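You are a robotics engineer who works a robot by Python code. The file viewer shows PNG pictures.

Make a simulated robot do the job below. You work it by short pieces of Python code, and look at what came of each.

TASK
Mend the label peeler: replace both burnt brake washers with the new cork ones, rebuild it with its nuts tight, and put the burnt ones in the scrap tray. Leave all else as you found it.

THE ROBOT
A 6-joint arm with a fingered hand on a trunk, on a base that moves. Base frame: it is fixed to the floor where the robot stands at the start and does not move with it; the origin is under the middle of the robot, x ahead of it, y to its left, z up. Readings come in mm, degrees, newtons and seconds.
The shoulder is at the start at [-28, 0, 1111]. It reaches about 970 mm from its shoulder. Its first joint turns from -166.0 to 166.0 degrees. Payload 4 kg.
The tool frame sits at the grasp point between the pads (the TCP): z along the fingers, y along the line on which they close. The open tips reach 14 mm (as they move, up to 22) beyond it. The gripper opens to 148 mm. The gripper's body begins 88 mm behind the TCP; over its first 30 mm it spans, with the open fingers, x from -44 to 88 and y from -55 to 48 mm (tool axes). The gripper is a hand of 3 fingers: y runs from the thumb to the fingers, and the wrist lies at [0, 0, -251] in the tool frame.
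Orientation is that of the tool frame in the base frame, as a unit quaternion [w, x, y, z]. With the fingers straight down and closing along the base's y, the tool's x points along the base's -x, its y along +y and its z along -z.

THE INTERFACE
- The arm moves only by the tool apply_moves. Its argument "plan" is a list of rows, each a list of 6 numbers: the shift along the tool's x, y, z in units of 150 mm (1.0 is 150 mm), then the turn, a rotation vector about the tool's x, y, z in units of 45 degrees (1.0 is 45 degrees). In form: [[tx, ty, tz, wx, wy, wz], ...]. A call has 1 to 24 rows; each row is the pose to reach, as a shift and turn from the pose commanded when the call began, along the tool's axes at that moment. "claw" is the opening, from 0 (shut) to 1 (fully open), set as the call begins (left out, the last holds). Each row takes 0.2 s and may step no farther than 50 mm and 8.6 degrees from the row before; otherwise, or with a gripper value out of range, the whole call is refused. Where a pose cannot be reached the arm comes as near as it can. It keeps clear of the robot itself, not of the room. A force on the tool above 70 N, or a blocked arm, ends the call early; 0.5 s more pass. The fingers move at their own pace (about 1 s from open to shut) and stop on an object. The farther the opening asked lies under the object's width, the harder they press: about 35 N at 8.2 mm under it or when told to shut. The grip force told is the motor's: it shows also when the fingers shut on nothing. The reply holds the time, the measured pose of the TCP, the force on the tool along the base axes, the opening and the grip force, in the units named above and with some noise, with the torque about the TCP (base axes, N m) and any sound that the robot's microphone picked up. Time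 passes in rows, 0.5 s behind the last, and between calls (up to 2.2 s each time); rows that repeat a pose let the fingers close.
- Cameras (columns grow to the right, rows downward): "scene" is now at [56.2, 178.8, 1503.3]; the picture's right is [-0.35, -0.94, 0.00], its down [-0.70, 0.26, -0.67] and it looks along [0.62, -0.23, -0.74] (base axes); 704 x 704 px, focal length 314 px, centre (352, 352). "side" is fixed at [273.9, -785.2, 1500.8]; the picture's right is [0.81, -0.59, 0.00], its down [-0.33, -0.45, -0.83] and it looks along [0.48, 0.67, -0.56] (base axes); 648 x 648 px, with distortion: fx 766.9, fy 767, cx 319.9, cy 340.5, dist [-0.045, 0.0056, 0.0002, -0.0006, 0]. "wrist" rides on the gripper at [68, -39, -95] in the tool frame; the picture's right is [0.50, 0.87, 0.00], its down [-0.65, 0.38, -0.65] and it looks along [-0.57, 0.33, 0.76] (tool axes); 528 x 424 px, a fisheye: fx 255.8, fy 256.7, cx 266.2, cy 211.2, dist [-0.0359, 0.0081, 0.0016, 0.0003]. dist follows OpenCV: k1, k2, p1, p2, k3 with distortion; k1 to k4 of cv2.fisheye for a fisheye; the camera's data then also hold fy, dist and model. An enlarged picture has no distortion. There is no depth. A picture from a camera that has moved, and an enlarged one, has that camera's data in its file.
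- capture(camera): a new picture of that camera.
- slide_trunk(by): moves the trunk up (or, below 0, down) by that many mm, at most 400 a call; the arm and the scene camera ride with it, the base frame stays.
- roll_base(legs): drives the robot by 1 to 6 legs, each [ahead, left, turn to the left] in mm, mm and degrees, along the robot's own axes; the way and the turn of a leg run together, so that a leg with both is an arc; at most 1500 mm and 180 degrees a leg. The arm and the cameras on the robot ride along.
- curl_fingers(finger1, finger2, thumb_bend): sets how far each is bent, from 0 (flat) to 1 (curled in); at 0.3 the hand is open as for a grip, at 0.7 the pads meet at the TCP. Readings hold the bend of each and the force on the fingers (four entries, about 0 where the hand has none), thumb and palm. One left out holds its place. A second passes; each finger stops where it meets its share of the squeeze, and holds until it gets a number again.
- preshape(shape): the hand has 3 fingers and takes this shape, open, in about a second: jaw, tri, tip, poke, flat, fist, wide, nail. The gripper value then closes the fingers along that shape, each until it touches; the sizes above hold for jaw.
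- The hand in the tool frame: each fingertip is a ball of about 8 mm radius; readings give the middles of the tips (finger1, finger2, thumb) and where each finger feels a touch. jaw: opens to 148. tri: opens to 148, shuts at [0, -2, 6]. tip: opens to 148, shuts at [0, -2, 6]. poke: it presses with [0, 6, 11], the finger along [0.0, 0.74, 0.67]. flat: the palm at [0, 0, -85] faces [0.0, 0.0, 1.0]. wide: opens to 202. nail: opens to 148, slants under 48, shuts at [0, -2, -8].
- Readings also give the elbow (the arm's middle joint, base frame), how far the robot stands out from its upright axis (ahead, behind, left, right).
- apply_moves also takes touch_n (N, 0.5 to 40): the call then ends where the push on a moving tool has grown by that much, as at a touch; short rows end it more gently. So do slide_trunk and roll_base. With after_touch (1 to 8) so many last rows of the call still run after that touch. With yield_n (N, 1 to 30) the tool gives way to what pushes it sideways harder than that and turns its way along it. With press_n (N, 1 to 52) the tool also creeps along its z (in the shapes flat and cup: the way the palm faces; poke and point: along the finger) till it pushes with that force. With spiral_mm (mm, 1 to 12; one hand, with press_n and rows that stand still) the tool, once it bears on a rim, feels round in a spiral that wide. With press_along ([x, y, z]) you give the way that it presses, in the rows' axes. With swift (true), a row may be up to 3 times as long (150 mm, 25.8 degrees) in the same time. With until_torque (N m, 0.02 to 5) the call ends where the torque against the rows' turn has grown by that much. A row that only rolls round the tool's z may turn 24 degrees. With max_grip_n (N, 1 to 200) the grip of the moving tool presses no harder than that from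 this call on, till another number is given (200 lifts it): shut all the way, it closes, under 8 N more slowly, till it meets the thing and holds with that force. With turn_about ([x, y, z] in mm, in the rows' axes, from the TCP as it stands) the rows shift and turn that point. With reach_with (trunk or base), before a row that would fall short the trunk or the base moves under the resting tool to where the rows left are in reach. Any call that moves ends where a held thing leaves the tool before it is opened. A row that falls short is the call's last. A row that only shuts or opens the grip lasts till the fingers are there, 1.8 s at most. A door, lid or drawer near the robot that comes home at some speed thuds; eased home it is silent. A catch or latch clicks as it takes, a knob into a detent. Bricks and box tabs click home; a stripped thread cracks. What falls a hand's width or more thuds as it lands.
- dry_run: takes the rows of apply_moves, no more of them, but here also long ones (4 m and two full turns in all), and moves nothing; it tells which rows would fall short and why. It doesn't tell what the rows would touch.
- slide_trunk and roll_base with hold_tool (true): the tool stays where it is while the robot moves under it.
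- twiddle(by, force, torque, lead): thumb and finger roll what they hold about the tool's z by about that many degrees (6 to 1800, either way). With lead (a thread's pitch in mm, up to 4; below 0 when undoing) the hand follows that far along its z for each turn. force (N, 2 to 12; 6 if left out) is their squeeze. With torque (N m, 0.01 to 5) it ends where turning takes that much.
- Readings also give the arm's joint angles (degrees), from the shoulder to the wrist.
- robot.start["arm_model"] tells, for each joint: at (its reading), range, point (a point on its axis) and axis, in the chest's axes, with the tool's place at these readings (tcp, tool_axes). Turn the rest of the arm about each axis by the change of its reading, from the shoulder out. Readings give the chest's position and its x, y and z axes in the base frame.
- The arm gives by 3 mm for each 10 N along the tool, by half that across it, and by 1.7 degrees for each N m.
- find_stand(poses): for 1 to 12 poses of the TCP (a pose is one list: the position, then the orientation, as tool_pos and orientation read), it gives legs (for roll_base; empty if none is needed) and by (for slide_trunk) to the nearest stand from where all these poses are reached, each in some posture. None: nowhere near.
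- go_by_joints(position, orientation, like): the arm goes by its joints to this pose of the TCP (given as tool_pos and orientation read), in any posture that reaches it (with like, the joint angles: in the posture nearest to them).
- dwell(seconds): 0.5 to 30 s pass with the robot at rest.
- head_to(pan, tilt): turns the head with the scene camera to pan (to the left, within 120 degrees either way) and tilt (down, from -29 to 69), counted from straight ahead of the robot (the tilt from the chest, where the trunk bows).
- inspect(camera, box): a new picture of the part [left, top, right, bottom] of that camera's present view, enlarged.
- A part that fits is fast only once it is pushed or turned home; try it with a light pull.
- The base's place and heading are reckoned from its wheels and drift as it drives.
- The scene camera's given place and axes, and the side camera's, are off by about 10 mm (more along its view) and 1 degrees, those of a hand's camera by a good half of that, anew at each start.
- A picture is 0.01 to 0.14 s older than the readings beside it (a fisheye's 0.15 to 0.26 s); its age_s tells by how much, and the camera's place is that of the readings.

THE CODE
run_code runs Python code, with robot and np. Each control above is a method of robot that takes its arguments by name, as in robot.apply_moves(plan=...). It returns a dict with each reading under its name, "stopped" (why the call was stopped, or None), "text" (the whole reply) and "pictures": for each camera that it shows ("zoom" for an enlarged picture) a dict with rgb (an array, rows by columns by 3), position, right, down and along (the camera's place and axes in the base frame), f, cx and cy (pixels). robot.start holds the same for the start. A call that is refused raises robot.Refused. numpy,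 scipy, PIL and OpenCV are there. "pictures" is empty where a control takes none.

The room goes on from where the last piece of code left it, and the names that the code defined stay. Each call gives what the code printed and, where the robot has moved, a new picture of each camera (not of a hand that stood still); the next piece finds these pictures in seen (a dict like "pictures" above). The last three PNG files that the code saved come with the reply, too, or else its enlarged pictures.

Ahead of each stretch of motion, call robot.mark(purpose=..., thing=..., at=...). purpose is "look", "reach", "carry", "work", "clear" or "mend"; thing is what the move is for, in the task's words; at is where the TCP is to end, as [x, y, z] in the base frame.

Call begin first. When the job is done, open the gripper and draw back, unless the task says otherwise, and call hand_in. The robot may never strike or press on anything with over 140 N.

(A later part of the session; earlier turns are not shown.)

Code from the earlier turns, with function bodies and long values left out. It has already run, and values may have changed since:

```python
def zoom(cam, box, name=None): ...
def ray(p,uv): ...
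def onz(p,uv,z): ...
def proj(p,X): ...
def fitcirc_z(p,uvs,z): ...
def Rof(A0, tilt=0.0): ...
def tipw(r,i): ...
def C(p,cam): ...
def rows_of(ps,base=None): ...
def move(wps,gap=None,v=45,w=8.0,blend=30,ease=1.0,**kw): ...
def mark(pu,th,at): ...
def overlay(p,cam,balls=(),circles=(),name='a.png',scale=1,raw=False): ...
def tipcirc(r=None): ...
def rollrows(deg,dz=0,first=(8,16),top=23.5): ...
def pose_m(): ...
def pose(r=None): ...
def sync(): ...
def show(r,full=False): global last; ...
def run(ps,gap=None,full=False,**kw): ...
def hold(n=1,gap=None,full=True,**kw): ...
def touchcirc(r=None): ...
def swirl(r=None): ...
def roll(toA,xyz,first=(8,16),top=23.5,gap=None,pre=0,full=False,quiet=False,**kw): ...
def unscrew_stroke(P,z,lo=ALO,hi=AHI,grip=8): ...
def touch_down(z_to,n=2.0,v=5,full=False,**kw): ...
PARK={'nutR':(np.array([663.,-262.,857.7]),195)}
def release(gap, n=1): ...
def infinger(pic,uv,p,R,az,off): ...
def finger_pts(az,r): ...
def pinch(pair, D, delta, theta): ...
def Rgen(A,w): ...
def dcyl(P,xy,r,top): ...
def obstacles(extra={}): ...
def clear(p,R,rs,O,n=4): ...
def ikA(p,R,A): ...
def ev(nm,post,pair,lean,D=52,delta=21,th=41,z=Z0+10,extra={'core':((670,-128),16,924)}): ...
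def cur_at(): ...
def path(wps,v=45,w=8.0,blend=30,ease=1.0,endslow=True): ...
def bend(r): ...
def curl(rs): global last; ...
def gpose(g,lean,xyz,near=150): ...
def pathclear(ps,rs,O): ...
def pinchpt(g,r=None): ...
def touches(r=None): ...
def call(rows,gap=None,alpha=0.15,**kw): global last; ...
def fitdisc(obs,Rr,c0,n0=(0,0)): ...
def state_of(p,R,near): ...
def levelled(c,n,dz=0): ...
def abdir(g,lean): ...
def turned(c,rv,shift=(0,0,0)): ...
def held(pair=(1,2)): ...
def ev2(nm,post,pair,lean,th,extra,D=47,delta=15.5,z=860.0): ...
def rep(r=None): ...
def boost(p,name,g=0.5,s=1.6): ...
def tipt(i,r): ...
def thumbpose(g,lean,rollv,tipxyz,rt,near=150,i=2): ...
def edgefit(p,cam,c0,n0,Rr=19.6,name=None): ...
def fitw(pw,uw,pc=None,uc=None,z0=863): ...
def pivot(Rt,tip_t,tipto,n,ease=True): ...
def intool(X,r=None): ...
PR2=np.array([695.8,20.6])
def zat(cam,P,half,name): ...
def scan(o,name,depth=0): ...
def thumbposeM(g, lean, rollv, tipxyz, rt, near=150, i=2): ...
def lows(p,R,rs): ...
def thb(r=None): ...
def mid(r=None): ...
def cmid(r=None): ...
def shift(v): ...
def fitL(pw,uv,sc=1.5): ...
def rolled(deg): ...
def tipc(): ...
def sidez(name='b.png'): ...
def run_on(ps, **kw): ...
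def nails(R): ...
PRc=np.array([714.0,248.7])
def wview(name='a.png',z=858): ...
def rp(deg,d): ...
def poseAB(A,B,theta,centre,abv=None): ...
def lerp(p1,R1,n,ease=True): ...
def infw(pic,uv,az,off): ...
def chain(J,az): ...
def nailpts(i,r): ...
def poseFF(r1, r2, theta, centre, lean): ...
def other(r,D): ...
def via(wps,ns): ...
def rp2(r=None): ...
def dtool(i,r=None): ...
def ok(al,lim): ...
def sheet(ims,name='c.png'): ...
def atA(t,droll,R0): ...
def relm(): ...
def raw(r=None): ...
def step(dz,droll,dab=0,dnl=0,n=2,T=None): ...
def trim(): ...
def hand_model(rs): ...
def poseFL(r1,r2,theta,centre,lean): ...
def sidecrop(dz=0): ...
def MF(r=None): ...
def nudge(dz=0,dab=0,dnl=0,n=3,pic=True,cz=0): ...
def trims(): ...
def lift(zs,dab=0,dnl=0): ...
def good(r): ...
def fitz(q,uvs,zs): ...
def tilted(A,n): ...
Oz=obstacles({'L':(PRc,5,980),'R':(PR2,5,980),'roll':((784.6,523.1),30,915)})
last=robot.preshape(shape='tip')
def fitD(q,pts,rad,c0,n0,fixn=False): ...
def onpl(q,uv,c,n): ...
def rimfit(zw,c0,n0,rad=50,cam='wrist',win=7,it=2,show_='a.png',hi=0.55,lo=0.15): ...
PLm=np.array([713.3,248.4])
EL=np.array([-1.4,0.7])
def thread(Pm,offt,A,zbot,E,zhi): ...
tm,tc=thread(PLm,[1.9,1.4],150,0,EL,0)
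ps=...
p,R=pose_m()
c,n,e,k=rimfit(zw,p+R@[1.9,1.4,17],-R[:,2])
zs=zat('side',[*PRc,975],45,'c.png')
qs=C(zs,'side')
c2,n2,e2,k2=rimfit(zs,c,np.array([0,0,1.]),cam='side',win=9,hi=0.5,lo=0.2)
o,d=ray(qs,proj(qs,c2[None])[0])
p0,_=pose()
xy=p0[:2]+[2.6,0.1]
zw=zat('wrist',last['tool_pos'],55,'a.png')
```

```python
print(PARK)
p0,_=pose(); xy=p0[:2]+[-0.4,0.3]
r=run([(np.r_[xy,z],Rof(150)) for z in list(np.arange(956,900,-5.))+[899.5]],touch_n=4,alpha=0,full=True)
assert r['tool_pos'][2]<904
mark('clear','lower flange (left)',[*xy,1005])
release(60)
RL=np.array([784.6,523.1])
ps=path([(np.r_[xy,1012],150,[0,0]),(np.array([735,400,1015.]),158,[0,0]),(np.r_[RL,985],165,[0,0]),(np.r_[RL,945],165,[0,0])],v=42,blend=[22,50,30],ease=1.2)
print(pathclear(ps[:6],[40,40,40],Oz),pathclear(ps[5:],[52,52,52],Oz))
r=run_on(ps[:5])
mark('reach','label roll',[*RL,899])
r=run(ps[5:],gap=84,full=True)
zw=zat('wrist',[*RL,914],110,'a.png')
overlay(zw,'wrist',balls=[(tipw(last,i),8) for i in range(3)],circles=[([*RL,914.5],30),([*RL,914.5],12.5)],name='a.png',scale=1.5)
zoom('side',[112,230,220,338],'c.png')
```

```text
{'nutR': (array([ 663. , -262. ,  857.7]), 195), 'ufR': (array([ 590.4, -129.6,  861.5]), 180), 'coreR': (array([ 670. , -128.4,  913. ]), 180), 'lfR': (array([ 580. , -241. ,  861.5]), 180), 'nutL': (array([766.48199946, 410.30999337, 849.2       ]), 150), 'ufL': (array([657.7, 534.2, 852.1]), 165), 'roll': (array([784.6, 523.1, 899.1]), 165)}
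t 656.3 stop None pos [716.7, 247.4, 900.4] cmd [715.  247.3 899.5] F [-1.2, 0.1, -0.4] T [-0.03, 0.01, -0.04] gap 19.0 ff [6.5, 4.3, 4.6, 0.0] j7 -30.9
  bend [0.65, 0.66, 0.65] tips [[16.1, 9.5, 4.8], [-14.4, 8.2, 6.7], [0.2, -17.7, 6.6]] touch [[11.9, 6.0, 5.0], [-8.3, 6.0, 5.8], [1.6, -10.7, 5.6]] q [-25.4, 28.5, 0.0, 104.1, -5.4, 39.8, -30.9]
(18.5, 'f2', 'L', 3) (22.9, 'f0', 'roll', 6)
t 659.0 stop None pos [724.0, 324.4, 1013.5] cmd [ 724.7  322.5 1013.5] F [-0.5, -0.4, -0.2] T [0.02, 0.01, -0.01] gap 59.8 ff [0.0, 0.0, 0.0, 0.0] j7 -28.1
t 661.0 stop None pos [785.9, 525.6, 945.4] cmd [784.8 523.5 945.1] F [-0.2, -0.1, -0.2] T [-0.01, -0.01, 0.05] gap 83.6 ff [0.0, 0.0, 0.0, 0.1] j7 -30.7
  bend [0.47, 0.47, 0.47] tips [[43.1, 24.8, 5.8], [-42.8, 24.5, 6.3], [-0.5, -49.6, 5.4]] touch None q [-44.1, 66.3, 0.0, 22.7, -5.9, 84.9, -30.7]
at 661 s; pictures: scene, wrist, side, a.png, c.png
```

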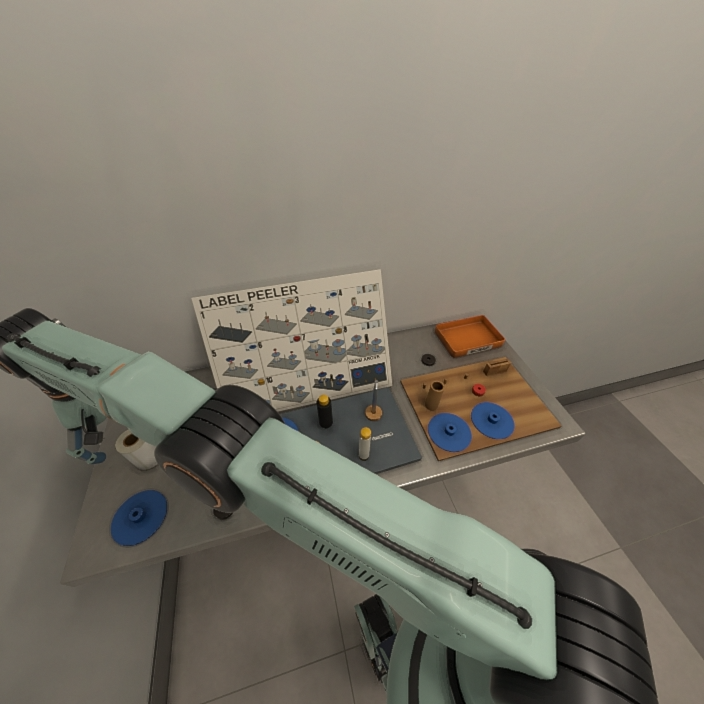

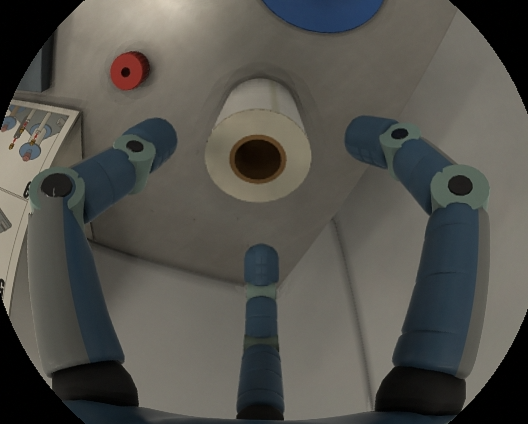

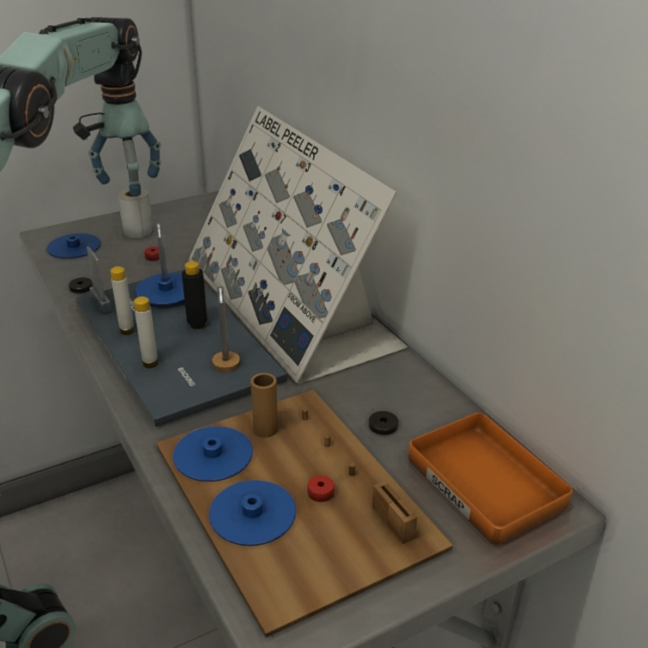

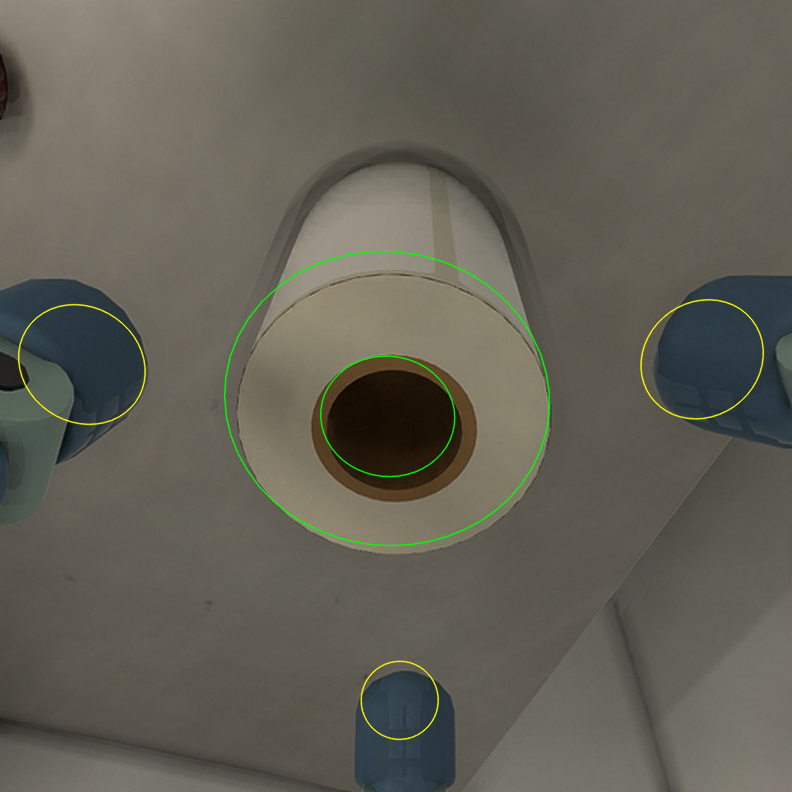

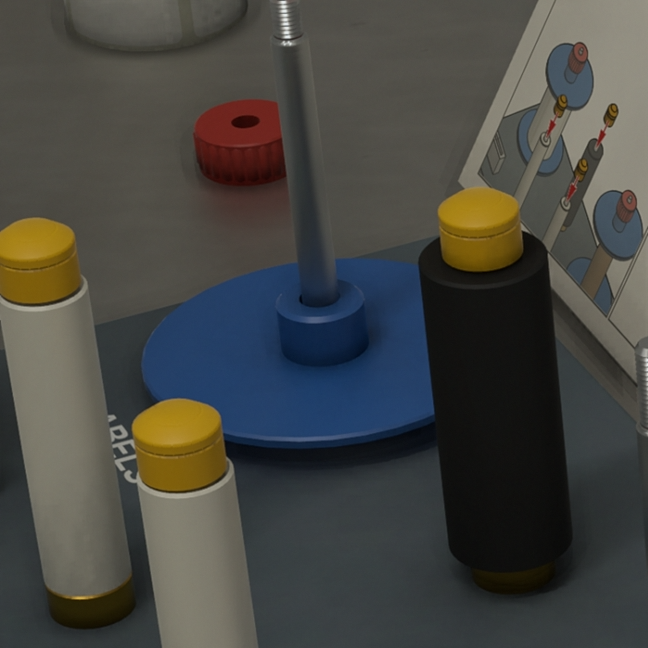

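```python
q=C(zw,'wrist'); p,R=pose_m()
uv=np.array([(237,420),(549,420),(393,274),(393,553),(280,316),(505,316),(283,512),(503,512)])/1.5
print(fitz(q,uv,[910,912,914.5]))
cc=fitcirc_z(q,uv,913.5)[0]; d=cc-p[:2]; print(d)
d=np.clip(d,-3,3)*0.8
xy=pose()[0][:2]+d
r=run([(np.r_[xy,z],Rof(165)) for z in (938,924,910,902,899.5)],full=True)
assert np.linalg.norm(r['contact_force'])<5
r=hold(2,gap=0,max_grip_n=9); print(touches(),touchcirc())
```

```text
[(910, [3.7, -0.2], np.float64(60.76)), (912, [2.6, -0.4], np.float64(59.79)), (914.5, [1.2, -0.7], np.float64(58.58))]
[ 1.74895527 -0.61607355]
t 662.5 stop None pos [786.7, 522.4, 900.5] cmd [786.3 522.9 899.6] F [0.5, -0.1, 0.4] T [0.01, 0.02, 0.02] gap 83.7 ff [0.0, 0.0, 0.0, 0.0] j7 -30.7
  bend [0.47, 0.47, 0.47] tips [[43.1, 24.8, 5.8], [-42.8, 24.5, 6.3], [-0.5, -49.6, 5.4]] touch None q [-43.4, 67.1, 0.0, 28.6, -6.0, 78.2, -30.7]
t 664.4 stop None pos [786.7, 522.4, 900.6] cmd [786.3 522.8 899.8] F [-0.3, -1.0, -0.6] T [0.0, 0.01, 0.01] gap 50.6 ff [7.9, 6.9, 8.6, 0.0] j7 -30.7
  bend [0.55, 0.57, 0.57] tips [[31.4, 19.8, 5.8], [-28.6, 15.4, 5.5], [-0.4, -32.7, 5.8]] touch [[26.5, 16.2, 6.0], [-22.7, 13.7, 6.1], [-0.5, -26.5, 6.0]] q [-43.4, 67.0, 0.0, 28.6, -6.0, 78.2, -30.7]
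([[765.4, 545.0, 894.5], [812.2, 529.7, 894.6], [780.3, 496.7, 894.6]], [[761.6, 549.7, 894.7], [818.4, 529.8, 895.2], [778.5, 490.7, 894.8]]) (array([784.6 , 524.46, 894.56]), np.float64(56.2))
at 664 s; pictures: scene, wrist, side
```

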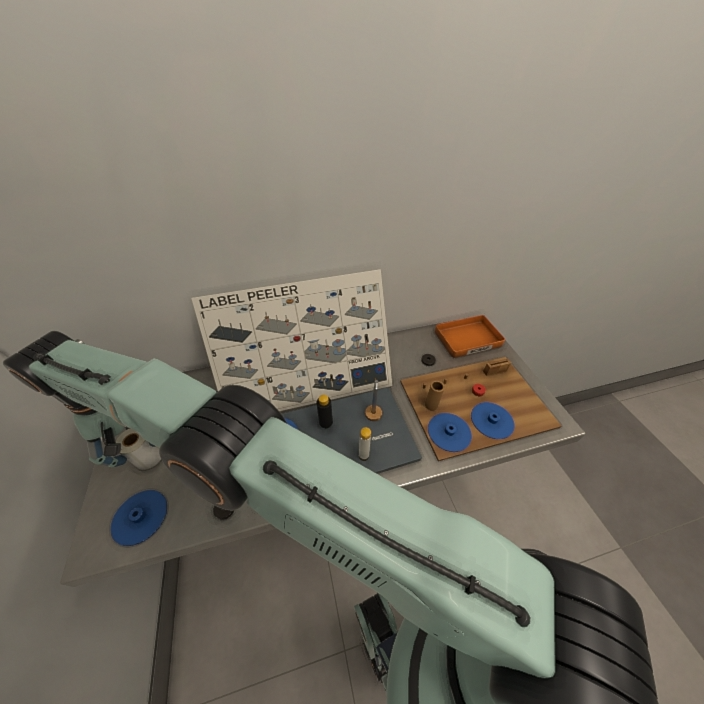

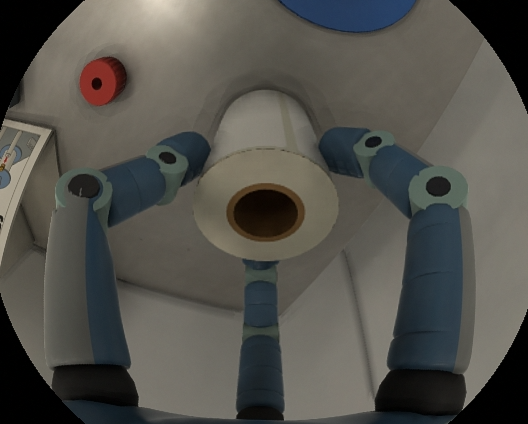

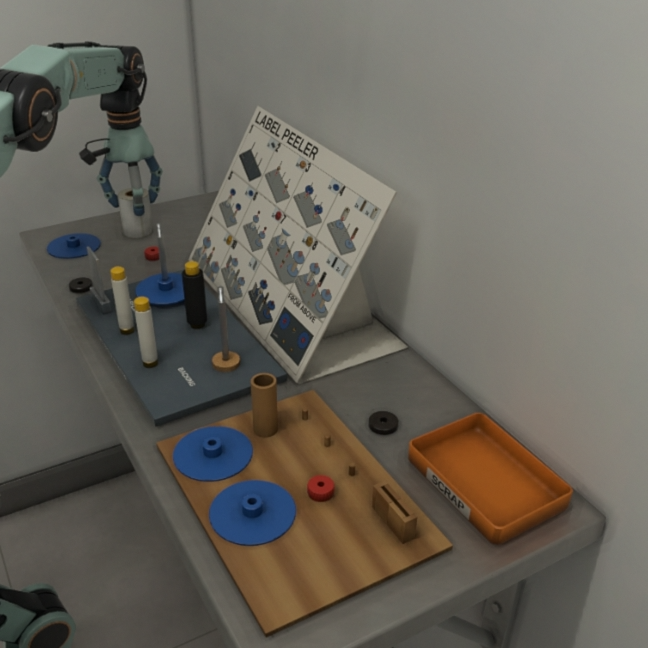

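```python
PLm=np.array([713.7,248.8]); EL=np.array([-1.4,0.0])
tm,tc=thread(PLm,[2.5,1.3],165,0,EL,0); print(tm,tc)
p0,_=pose()
ps=path([(p0+[0,0,22],165,[0,0]),(np.array([740,430,1060.]),165,[0,0]),(np.r_[tc,1068],165,[0,0]),(np.r_[tc,1040],165,[0,0])],v=38,blend=[12,60,16],ease=1.4)
print([p.round(0).tolist() for p,R in ps]); print(pathclear(ps,[35,35,35],obstacles()))
print(robot.dry_run(plan=rows_of(ps))['text'][:200])
mark('carry','label roll',[*tc,928])
r=run(ps[:-1],full=True,alpha=0); print('err',pose_m()[0][:2]-tm)
zs=zat('side',[*PRc,1000],60,'c.png'); zw=zat('wrist',last['tool_pos'],110,'a.png')
```

```text
[715.77834981 246.89724881] [714.37834981 246.89724881]
[[786.0, 523.0, 910.0], [781.0, 512.0, 938.0], [771.0, 493.0, 966.0], [762.0, 474.0, 995.0], [752.0, 454.0, 1023.0], [743.0, 428.0, 1046.0], [736.0, 396.0, 1059.0], [730.0, 360.0, 1063.0], [725.0, 325.0, 1065.0], [720.0, 289.0, 1066.0], [715.0, 254.0, 1066.0], [714.0, 247.0, 1047.0], [714.0, 247.0, 1040.0]]
(85.5, 'f2', 'K', 12)
every row is in reach
fingertips at the last pose, as now bent (base frame): [[690.0, 273.0, 1034.0], [746.0, 254.0, 1034.0], [706.0, 215.0, 1034.0]]
t 667.3 stop None pos [713.4, 244.9, 1047.8] cmd [ 714.4  246.9 1047.3] F [0.2, 0.7, -0.4] T [0.02, 0.0, -0.02] gap 50.4 ff [8.2, 8.5, 7.9, 0.0] j7 -46.6
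  bend [0.55, 0.57, 0.57] tips [[31.4, 19.8, 5.8], [-28.6, 15.4, 5.5], [-0.4, -32.7, 5.8]] touch [[26.8, 16.0, 6.4], [-22.8, 14.6, 6.1], [-0.3, -26.3, 5.6]] q [-26.4, 15.5, 0.0, 97.5, -4.3, 59.4, -46.6]
err [-2.37834981 -1.99724881]
at 667 s; pictures: scene, wrist, side, c.png, a.png
```

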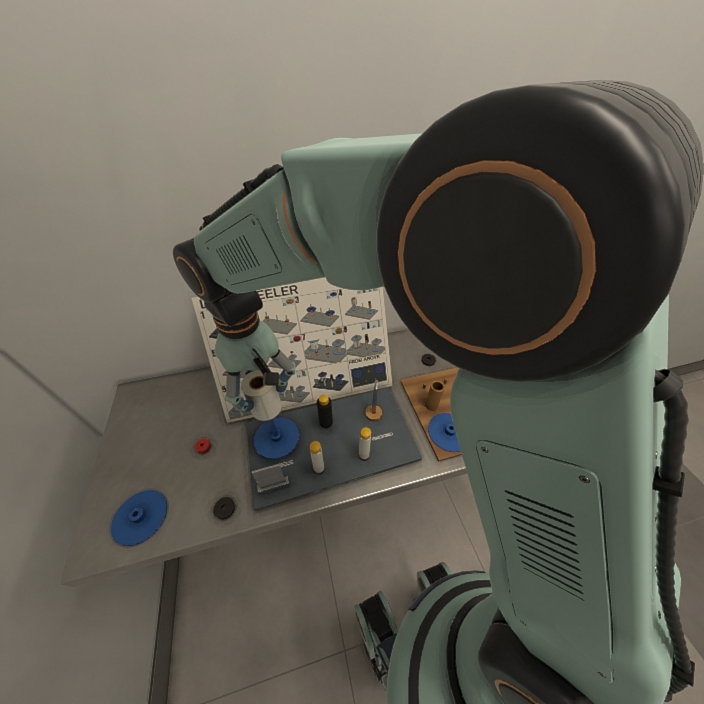

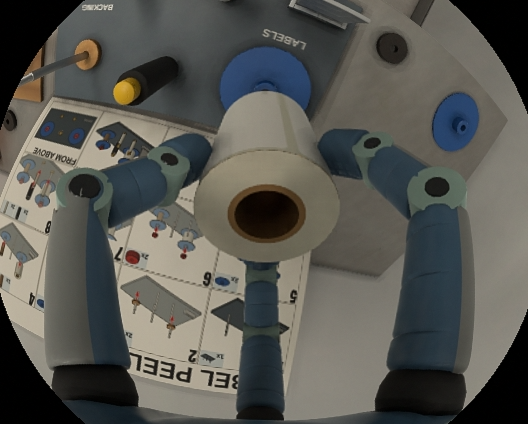

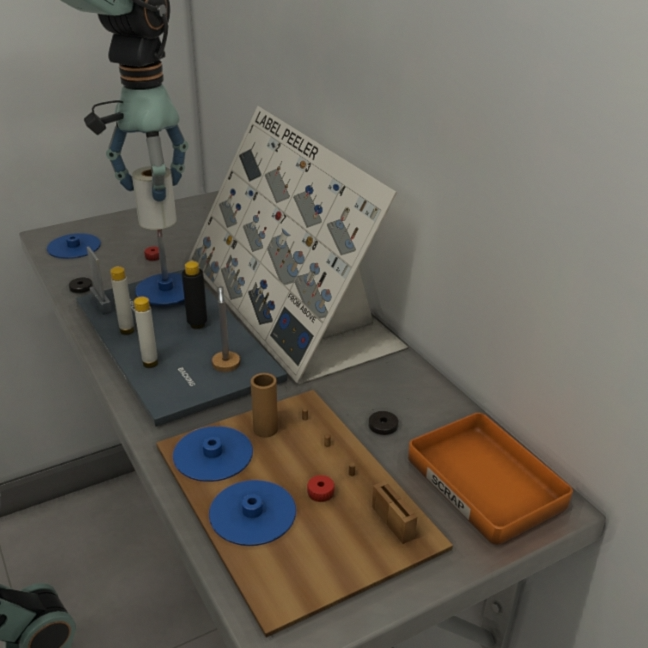

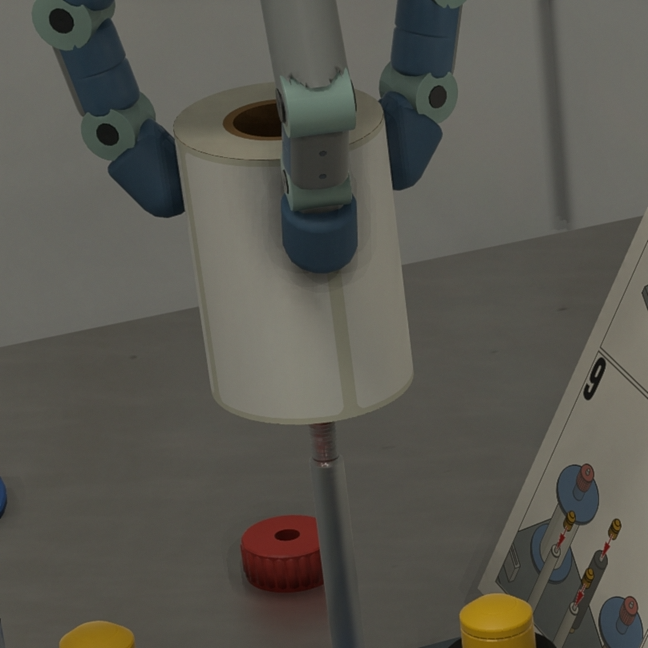

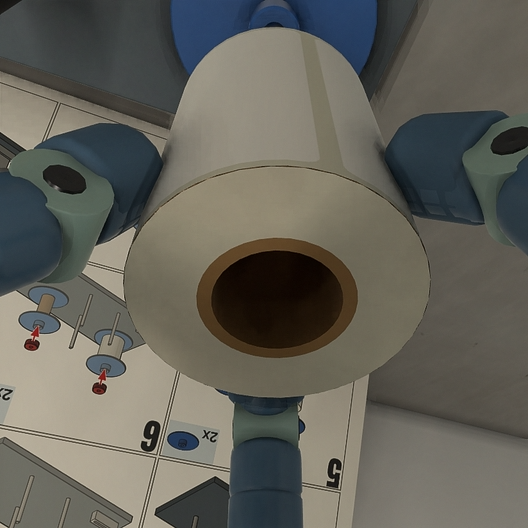

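```python
xy=pose()[0][:2]+[0.8,0.6]
r=run(path([(np.r_[xy,1030],165,[0,0]),(np.r_[xy,951],165,[0,0])],v=16,blend=8,ease=1.2),full=True,alpha=0); print('err',pose_m()[0][:2]-tm)
zs=zat('side',[*PRc,900],45,'c.png'); zw=zat('wrist',[*PRc,900],90,'a.png')
```

```text
t 669.3 stop None pos [715.3, 247.8, 951.5] cmd [715.2 247.5 951. ] F [-0.2, 0.1, -1.3] T [-0.02, 0.01, -0.01] gap 50.4 ff [8.1, 8.5, 7.8, 0.0] j7 -45.9
  bend [0.55, 0.57, 0.57] tips [[31.4, 19.8, 5.8], [-28.6, 15.4, 5.5], [-0.4, -32.7, 5.8]] touch [[26.8, 16.0, 5.9], [-23.0, 14.2, 5.5], [0.6, -25.7, 6.2]] q [-25.8, 23.2, 0.0, 102.8, -5.1, 46.3, -45.9]
err [-0.47834981  0.90275119]
at 669 s; pictures: scene, wrist, side, c.png, a.png
```

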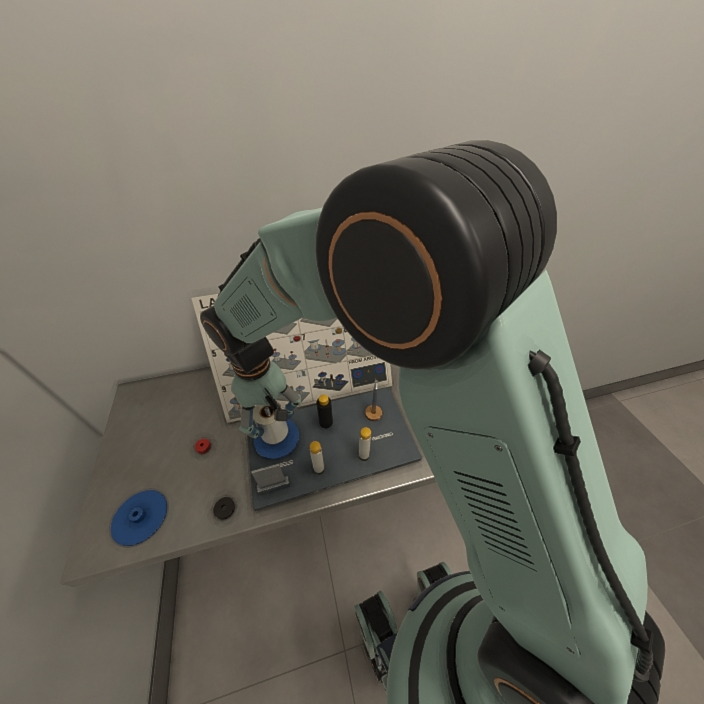

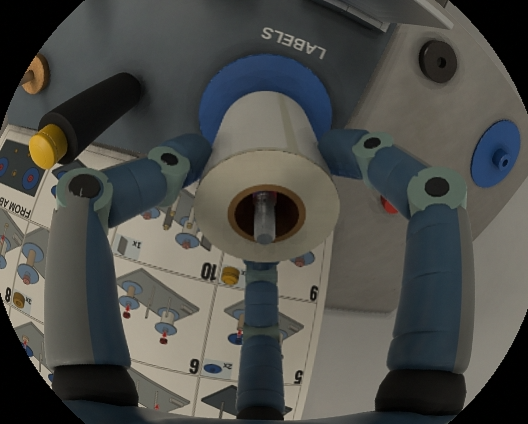

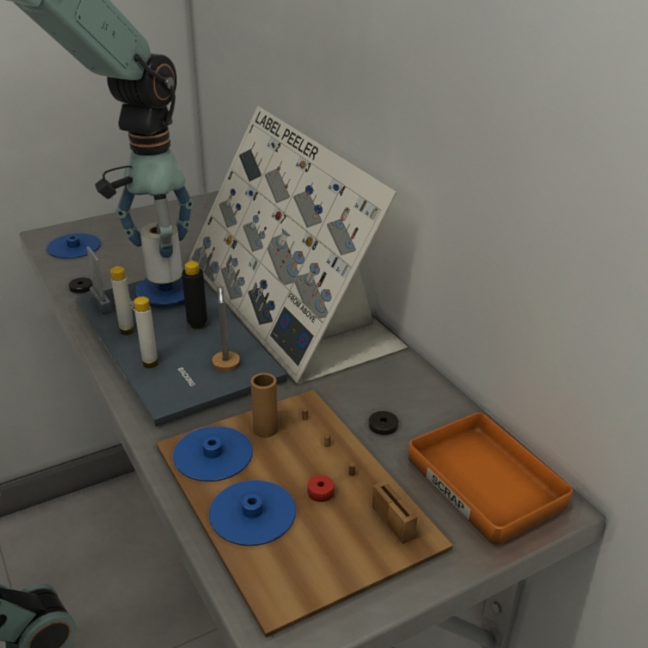

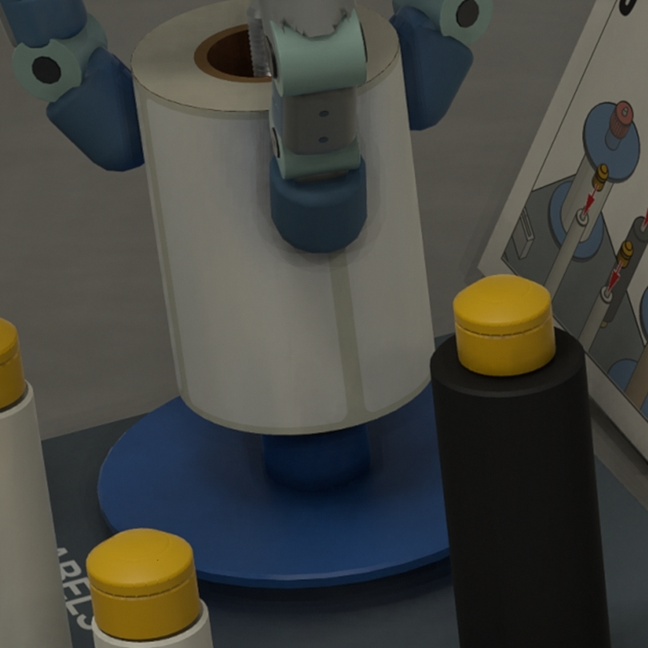

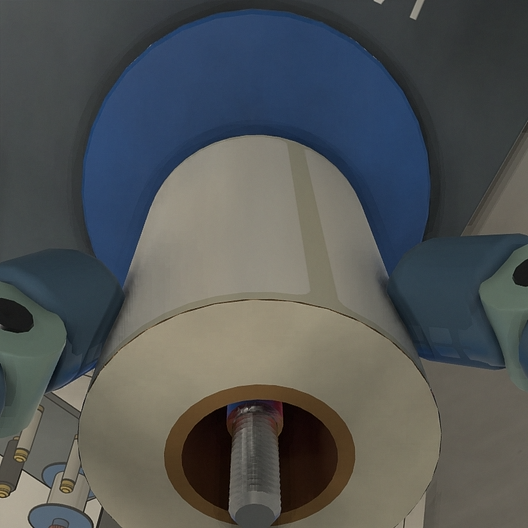

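```python
xy=pose()[0][:2]+[0,-0.2]
r=run([(np.r_[xy,z],Rof(165)) for z in (948,945,942.5,940,937,934,931.5,929.5,928,926.5,925)],touch_n=4,alpha=0,full=True)
zs=zat('side',[*PRc,900],45,'c.png')
```

```text
t 672.2 stop stopped in row 11: the force on the tool changed by as much as was asked; the commanded pose now lies on the row's line, as far along as the tool got pos [716.6, 246.6, 927.5] cmd [715.2 247.3 927.5] F [0.6, 0.1, 0.5] T [0.01, -0.04, -0.03] gap 50.7 ff [9.4, 8.2, 7.6, 0.0] j7 -45.8
  bend [0.55, 0.57, 0.57] tips [[31.4, 19.8, 5.8], [-28.0, 17.6, 5.9], [-0.4, -32.7, 5.8]] touch [[25.9, 15.9, 5.9], [-23.0, 14.3, 6.7], [0.3, -25.8, 5.8]] q [-25.6, 25.6, 0.0, 103.6, -5.4, 43.1, -45.8]
at 672 s; pictures: scene, wrist, side, c.png
```

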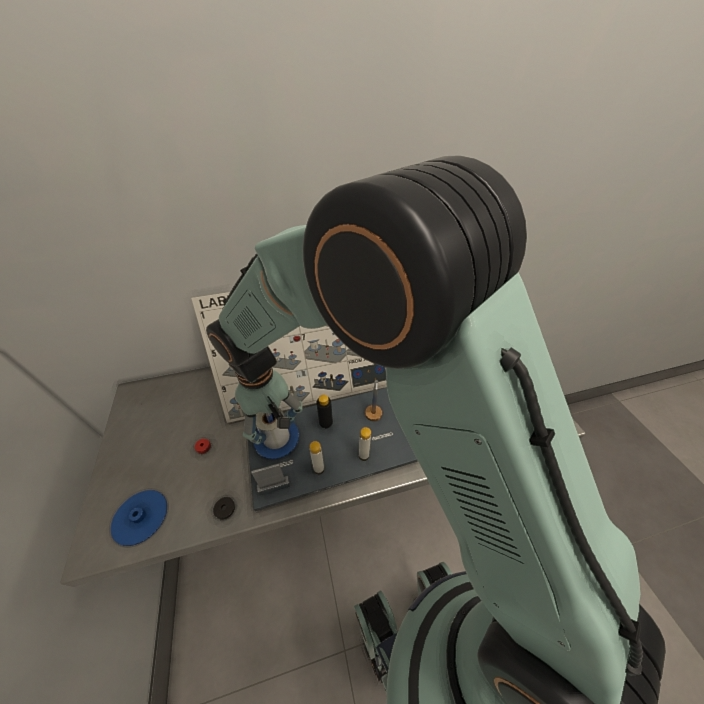

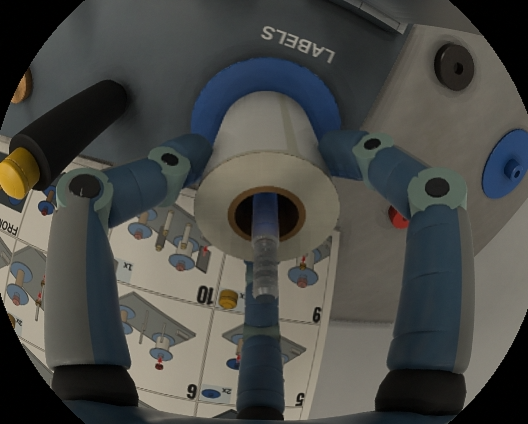

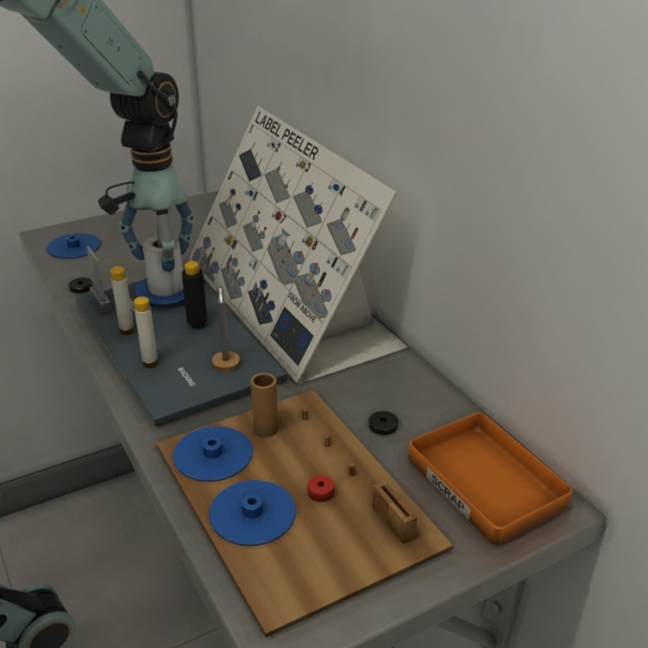

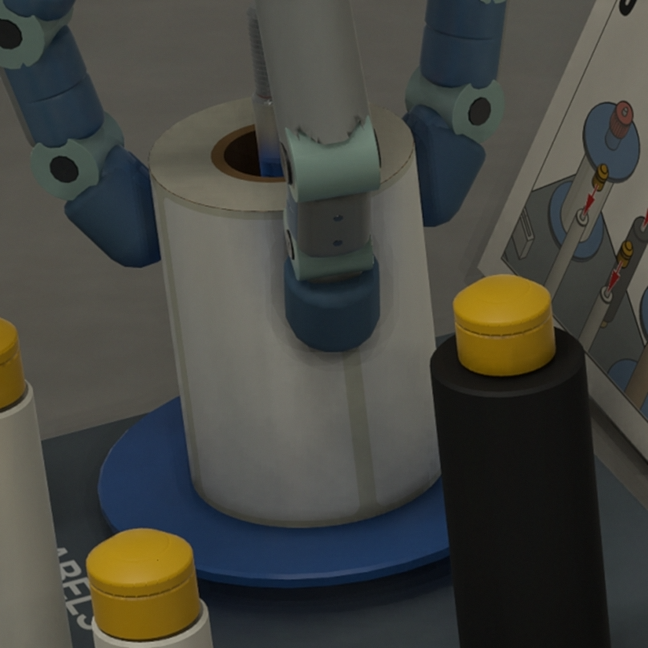

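```python
p0,_=pose(); UL=np.array([657.7,534.2])
mark('clear','label roll',[*p0[:2],1008])
release(82)
ps=path([(np.r_[p0[:2],1014],165,[0,0]),(np.array([685,390,1012.]),165,[0,0]),(np.r_[UL,950],165,[0,0]),(np.r_[UL,890],165,[0,0])],v=42,blend=[20,50,35],ease=1.2)
Oz=obstacles({'L':(PLm,5,980),'roll':(PLm,30,943),'R':(PR2,5,980)})
print(pathclear(ps,[50,50,50],Oz),[p.round(0).tolist() for p,R in ps])
r=run_on(ps[:4])
mark('reach','upper flange (left)',[*UL,852.5])
r=run(ps[4:],gap=46,full=True,max_grip_n=8)
zw=zat('wrist',[*UL,845],120,'b.png')
c,n,e,k=rimfit(zw,np.r_[UL,837],np.array([0,0,1.])); print(c,n,e,k)
q=C(zw,'wrist'); o,d=ray(q,proj(q,c[None])[0]); print([(o+d*(z-o[2])/d[2]).round(1) for z in (835,836.5,838)])
```

```text
(7.7, 'f0', 'roll', 0) [[715.0, 247.0, 940.0], [715.0, 247.0, 979.0], [713.0, 258.0, 1013.0], [705.0, 296.0, 1013.0], [697.0, 334.0, 1013.0], [689.0, 372.0, 1010.0], [682.0, 409.0, 1002.0], [675.0, 444.0, 989.0], [668.0, 479.0, 974.0], [662.0, 513.0, 958.0], [658.0, 534.0, 927.0], [658.0, 534.0, 899.0], [658.0, 534.0, 890.0]]
t 674.7 stop None pos [705.6, 296.7, 1015.6] cmd [ 705.   296.2 1013.7] F [0.4, 0.6, 0.1] T [-0.01, 0.01, 0.0] gap 82.6 ff [0.1, 0.1, 0.1, 0.0] j7 -40.2
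t 676.9 stop None pos [658.0, 535.4, 889.6] cmd [657.7 534.4 889.9] F [0.0, 0.5, -0.7] T [0.04, -0.02, 0.02] gap 45.3 ff [0.1, 0.1, 0.0, 0.1] j7 -19.6
  bend [0.58, 0.58, 0.58] tips [[27.2, 15.4, 6.2], [-25.6, 15.3, 5.8], [-0.5, -31.1, 5.7]] touch None q [-52.0, 49.3, 0.0, 68.8, -7.5, 56.9, -19.6]
[659.6 537.1 835.4] [-0.005 -0.002  1.   ] 0.07 69
[array([659.8, 537.1, 835. ]), array([659.1, 536.9, 836.5]), array([658.4, 536.8, 838. ])]
at 677 s; pictures: scene, wrist, side, b.png, a.png
```

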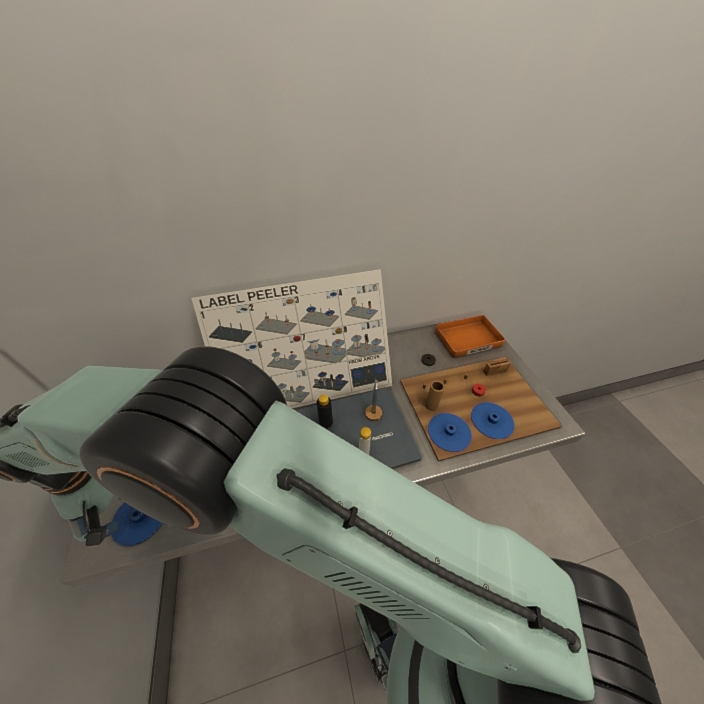

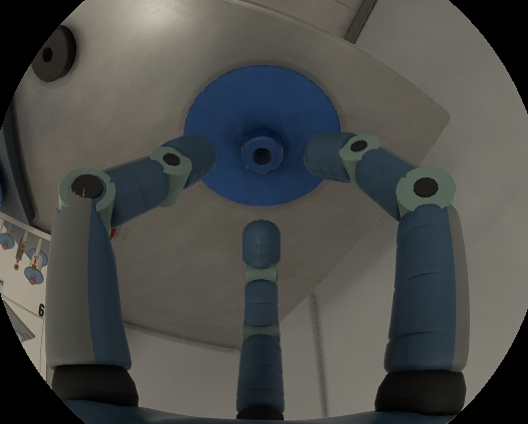

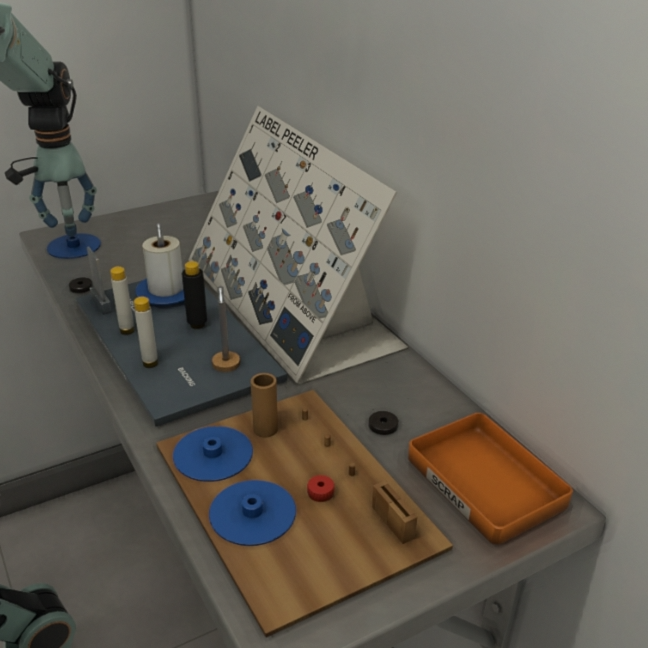

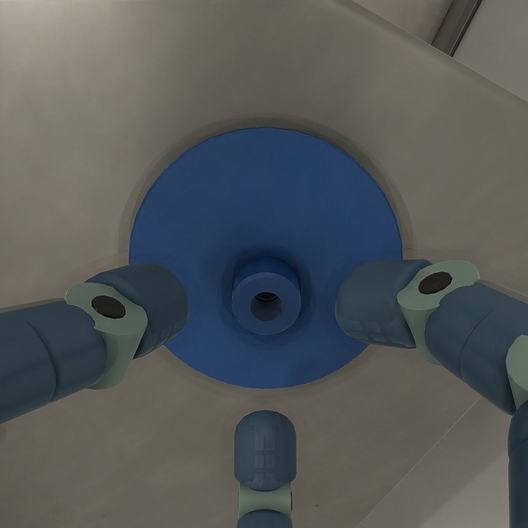

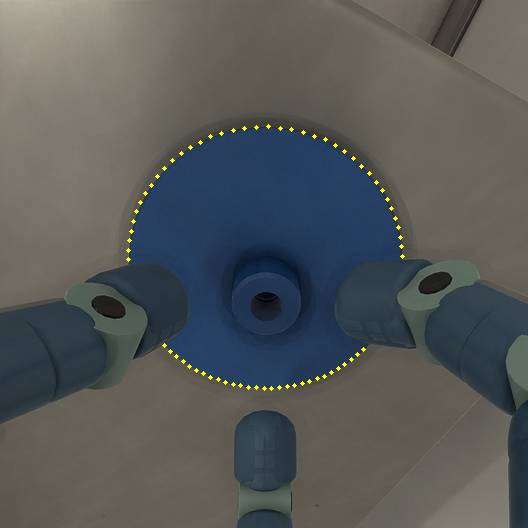

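```python
xy=pose()[0][:2]+(np.array([659.0,536.6])-pose_m()[0][:2])
r=run([(np.r_[xy,z],Rof(165)) for z in (883,870,859,854,852.7)],full=True)
assert np.linalg.norm(r['contact_force'])<6
r=hold(2,gap=0,max_grip_n=8); tcx=touchcirc(); print(tcx)
p,R=pose_m(); offt=(R.T@(tcx[0]-p))[:2]; print(offt)
assert min(r['finger forces'][i] for i in (0,1,4))>3
PLm=np.array([714.0,248.9]); tm,tc=thread(PLm,offt,165,0,np.array([-0.8,0.4]),0)
p0,_=pose()
ps=path([(p0+[0,0,25],165,[0,0]),(np.array([680,420,1018.]),165,[0,0]),(np.r_[tc,1022],165,[0,0]),(np.r_[tc,1005],165,[0,0])],v=38,blend=[12,60,14],ease=1.3)
print([p.round(0).tolist() for p,R in ps])
mark('carry','upper flange (left)',[*tc,961])
r=run(ps,full=True,alpha=0); print('err',pose_m()[0][:2]-tm,touchcirc())
def alignfl(Pm,zb=17.0):
    global zs,zw
    p,R=pose_m(); c0=p+R@np.r_[offt,zb]
    zw=zat('wrist',last['tool_pos'],150,'b.png'); cw,nw,e,k=rimfit(zw,c0,-R[:,2]); print('wrist',cw,nw,e,k)
    zs=zat('side',[*Pm,975],45 if Pm[1]>100 else 55,'c.png'); qs=C(zs,'side'); c2,n2,e2,k2=rimfit(zs,c0,np.array([0,0,1.]),cam='side',win=9,hi=0.5,lo=0.2)
    o,d=ray(qs,proj(qs,c2[None])[0]); cs=o+d*(c0[2]-o[2])/d[2]; v=d[:2]/np.linalg.norm(d[:2]); rt=np.array([v[1],-v[0]])
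    print('side',cs.round(1),n2,e2,k2,'lateral offset',round((cs[:2]-Pm)@rt,2),'rt',rt.round(2),'post px',proj(qs,np.array([[*Pm,930.]])).round(1))
alignfl(PLm)
```

```text
t 678.1 stop None pos [658.6, 536.1, 854.5] cmd [658.7 535.7 853. ] F [0.5, 0.4, 0.7] T [0.02, 0.02, -0.02] gap 45.3 ff [0.1, 0.1, 0.0, 0.0] j7 -19.6
  bend [0.58, 0.58, 0.58] tips [[27.2, 15.4, 6.2], [-25.6, 15.3, 5.8], [-0.5, -31.1, 5.7]] touch None q [-51.6, 52.7, 0.0, 68.4, -7.7, 53.9, -19.6]
t 679.8 stop None pos [657.8, 536.8, 853.8] cmd [658.6 535.8 853.1] F [0.0, 0.0, 0.3] T [0.04, 0.0, 0.01] gap 18.7 ff [6.1, 7.1, 6.1, 0.0] j7 -19.5
  bend [0.66, 0.64, 0.65] tips [[13.8, 8.7, 5.0], [-15.9, 8.7, 6.0], [-0.1, -16.2, 5.8]] touch [[8.1, 5.8, 5.9], [-11.6, 6.3, 7.3], [-0.2, -11.5, 6.2]] q [-51.6, 52.7, 0.0, 68.4, -7.7, 53.8, -19.5]
(array([659.61, 536.3 , 847.33]), np.float64(23.2))
[-1.90665167 -0.04275681]
[[659.0, 536.0, 864.0], [661.0, 524.0, 892.0], [665.0, 502.0, 919.0], [669.0, 480.0, 946.0], [673.0, 458.0, 972.0], [678.0, 433.0, 996.0], [683.0, 403.0, 1012.0], [689.0, 370.0, 1019.0], [696.0, 335.0, 1020.0], [702.0, 301.0, 1021.0], [708.0, 267.0, 1022.0], [711.0, 250.0, 1013.0], [711.0, 250.0, 1005.0]]
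t 682.9 stop None pos [712.3, 248.6, 1004.1] cmd [ 711.4  249.8 1005. ] F [0.2, -0.3, -1.3] T [-0.03, 0.0, -0.04] gap 18.5 ff [4.9, 5.8, 5.1, 0.0] j7 -46.1
  bend [0.66, 0.64, 0.65] tips [[13.8, 8.7, 5.0], [-15.9, 8.7, 6.0], [-0.1, -16.2, 5.8]] touch [[8.1, 5.4, 5.8], [-12.4, 6.7, 6.2], [-1.2, -10.9, 5.7]] q [-26.5, 18.7, 0.0, 100.3, -4.5, 53.8, -46.1]
err [ 0.13061781 -0.83477768] (array([714.85, 248.56, 998.19]), np.float64(23.2))
wrist [713.7 251.4 988.4] [-0.009 -0.004  1.   ] 0.43 48
side [713.4 252.1 987.1] [-0.001 -0.02   1.   ] 0.83 64 lateral offset -1.8 rt [ 0.92 -0.38] post px [[336.8 501.2]]
at 683 s; pictures: scene, wrist, side, b.png, c.png, a.png
```

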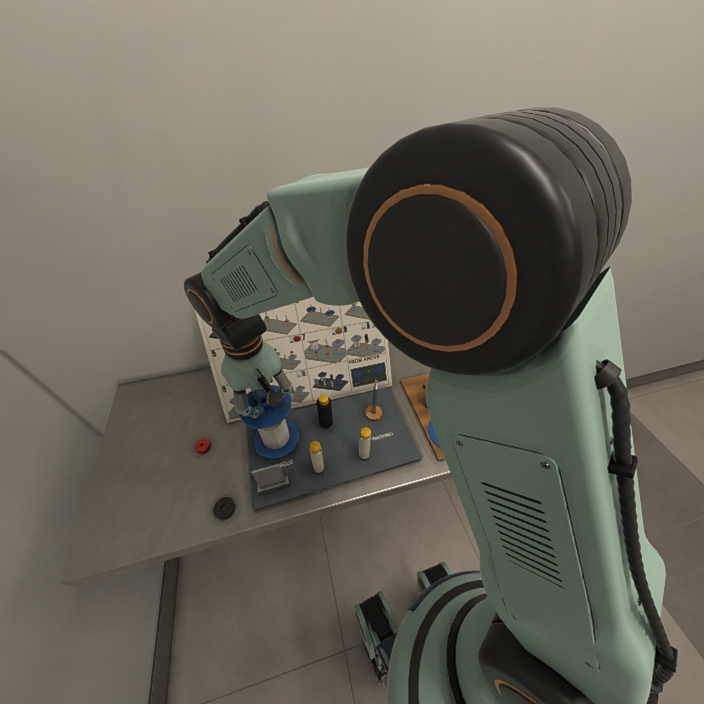

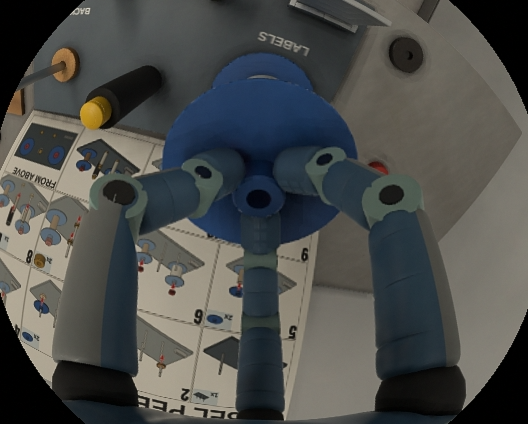

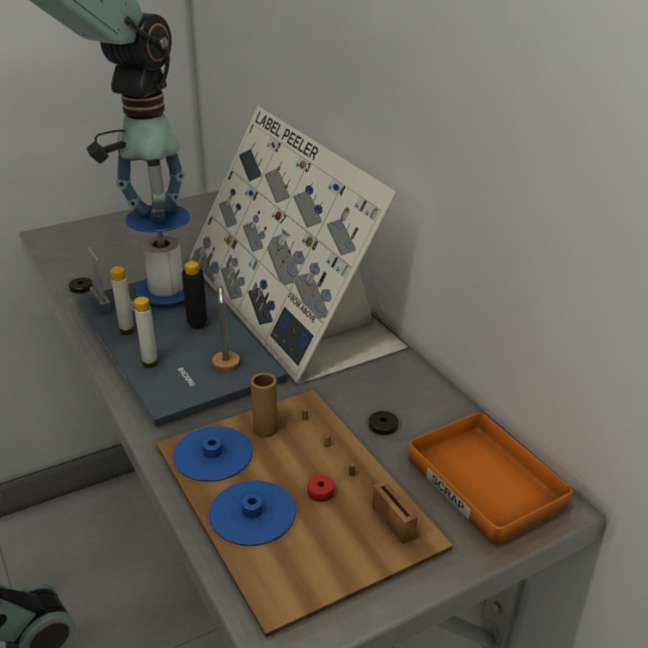

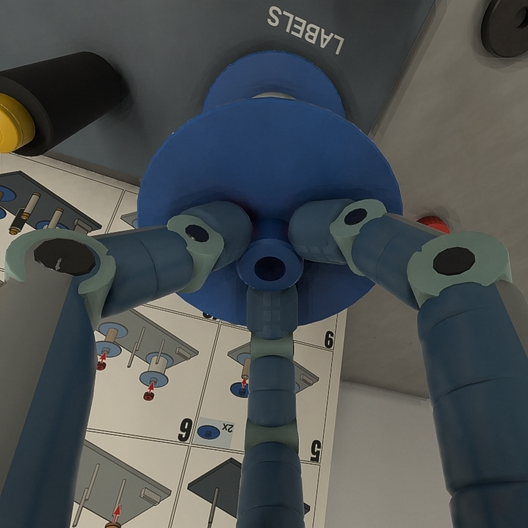

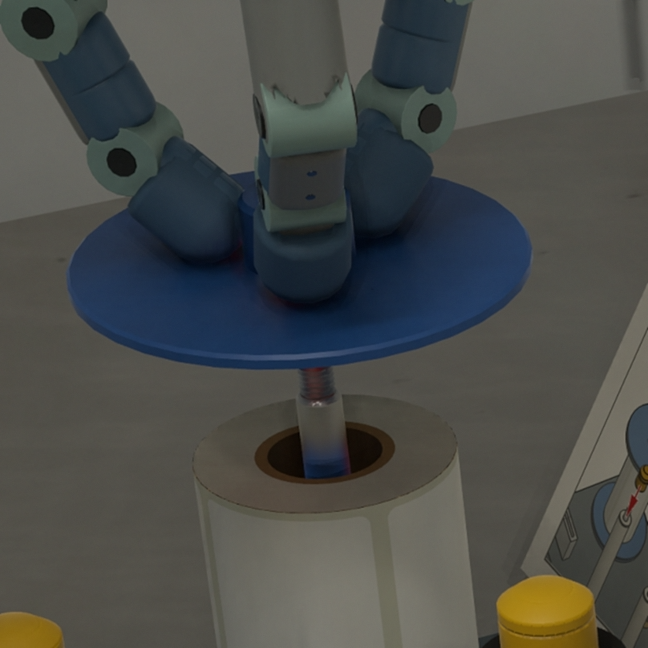

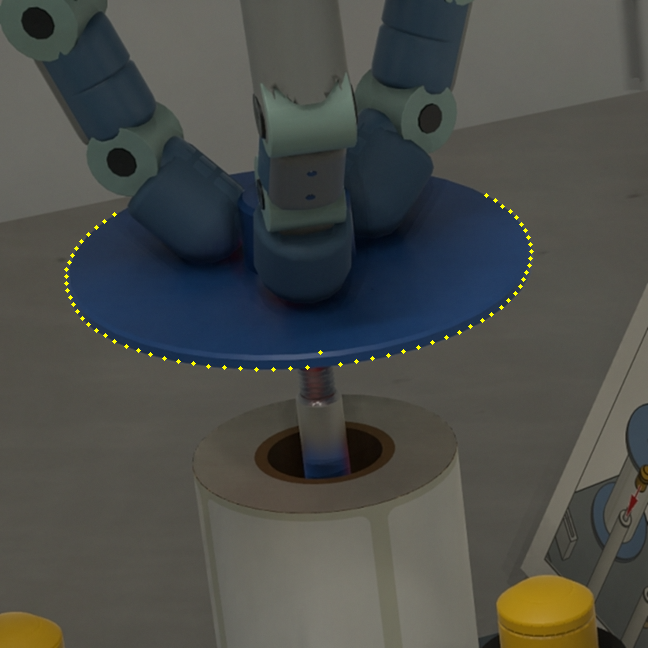

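```python
xy=pose()[0][:2]+[0.1,-1.3]
r=run([(np.r_[xy,z],Rof(165)) for z in (1003,1000.5,997,993,989,985,981,977,973,969,965.5,963,961,959.5,958)],touch_n=3.5,alpha=0,full=True)
zw=zat('wrist',last['tool_pos'],55,'a.png'); zs=zat('side',[*PLm,945],45,'c.png')
```

```text
t 685.5 stop stopped in row 10: the force on the tool changed by as much as was asked; the commanded pose now lies on the row's line, as far along as the tool got pos [711.5, 248.5, 975.8] cmd [711.5 248.5 975.7] F [0.9, 1.6, -0.7] T [0.04, -0.01, 0.0] gap 18.3 ff [5.3, 6.2, 4.2, 0.0] j7 -46.0
  bend [0.66, 0.64, 0.65] tips [[13.6, 9.1, 6.5], [-15.9, 8.7, 6.0], [0.2, -16.4, 4.7]] touch [[7.8, 7.4, 5.8], [-11.8, 6.4, 6.4], [-0.6, -9.9, 5.7]] q [-26.1, 21.2, 0.0, 102.1, -4.7, 49.5, -46.0]
at 685 s; pictures: scene, wrist, side, a.png, c.png
```

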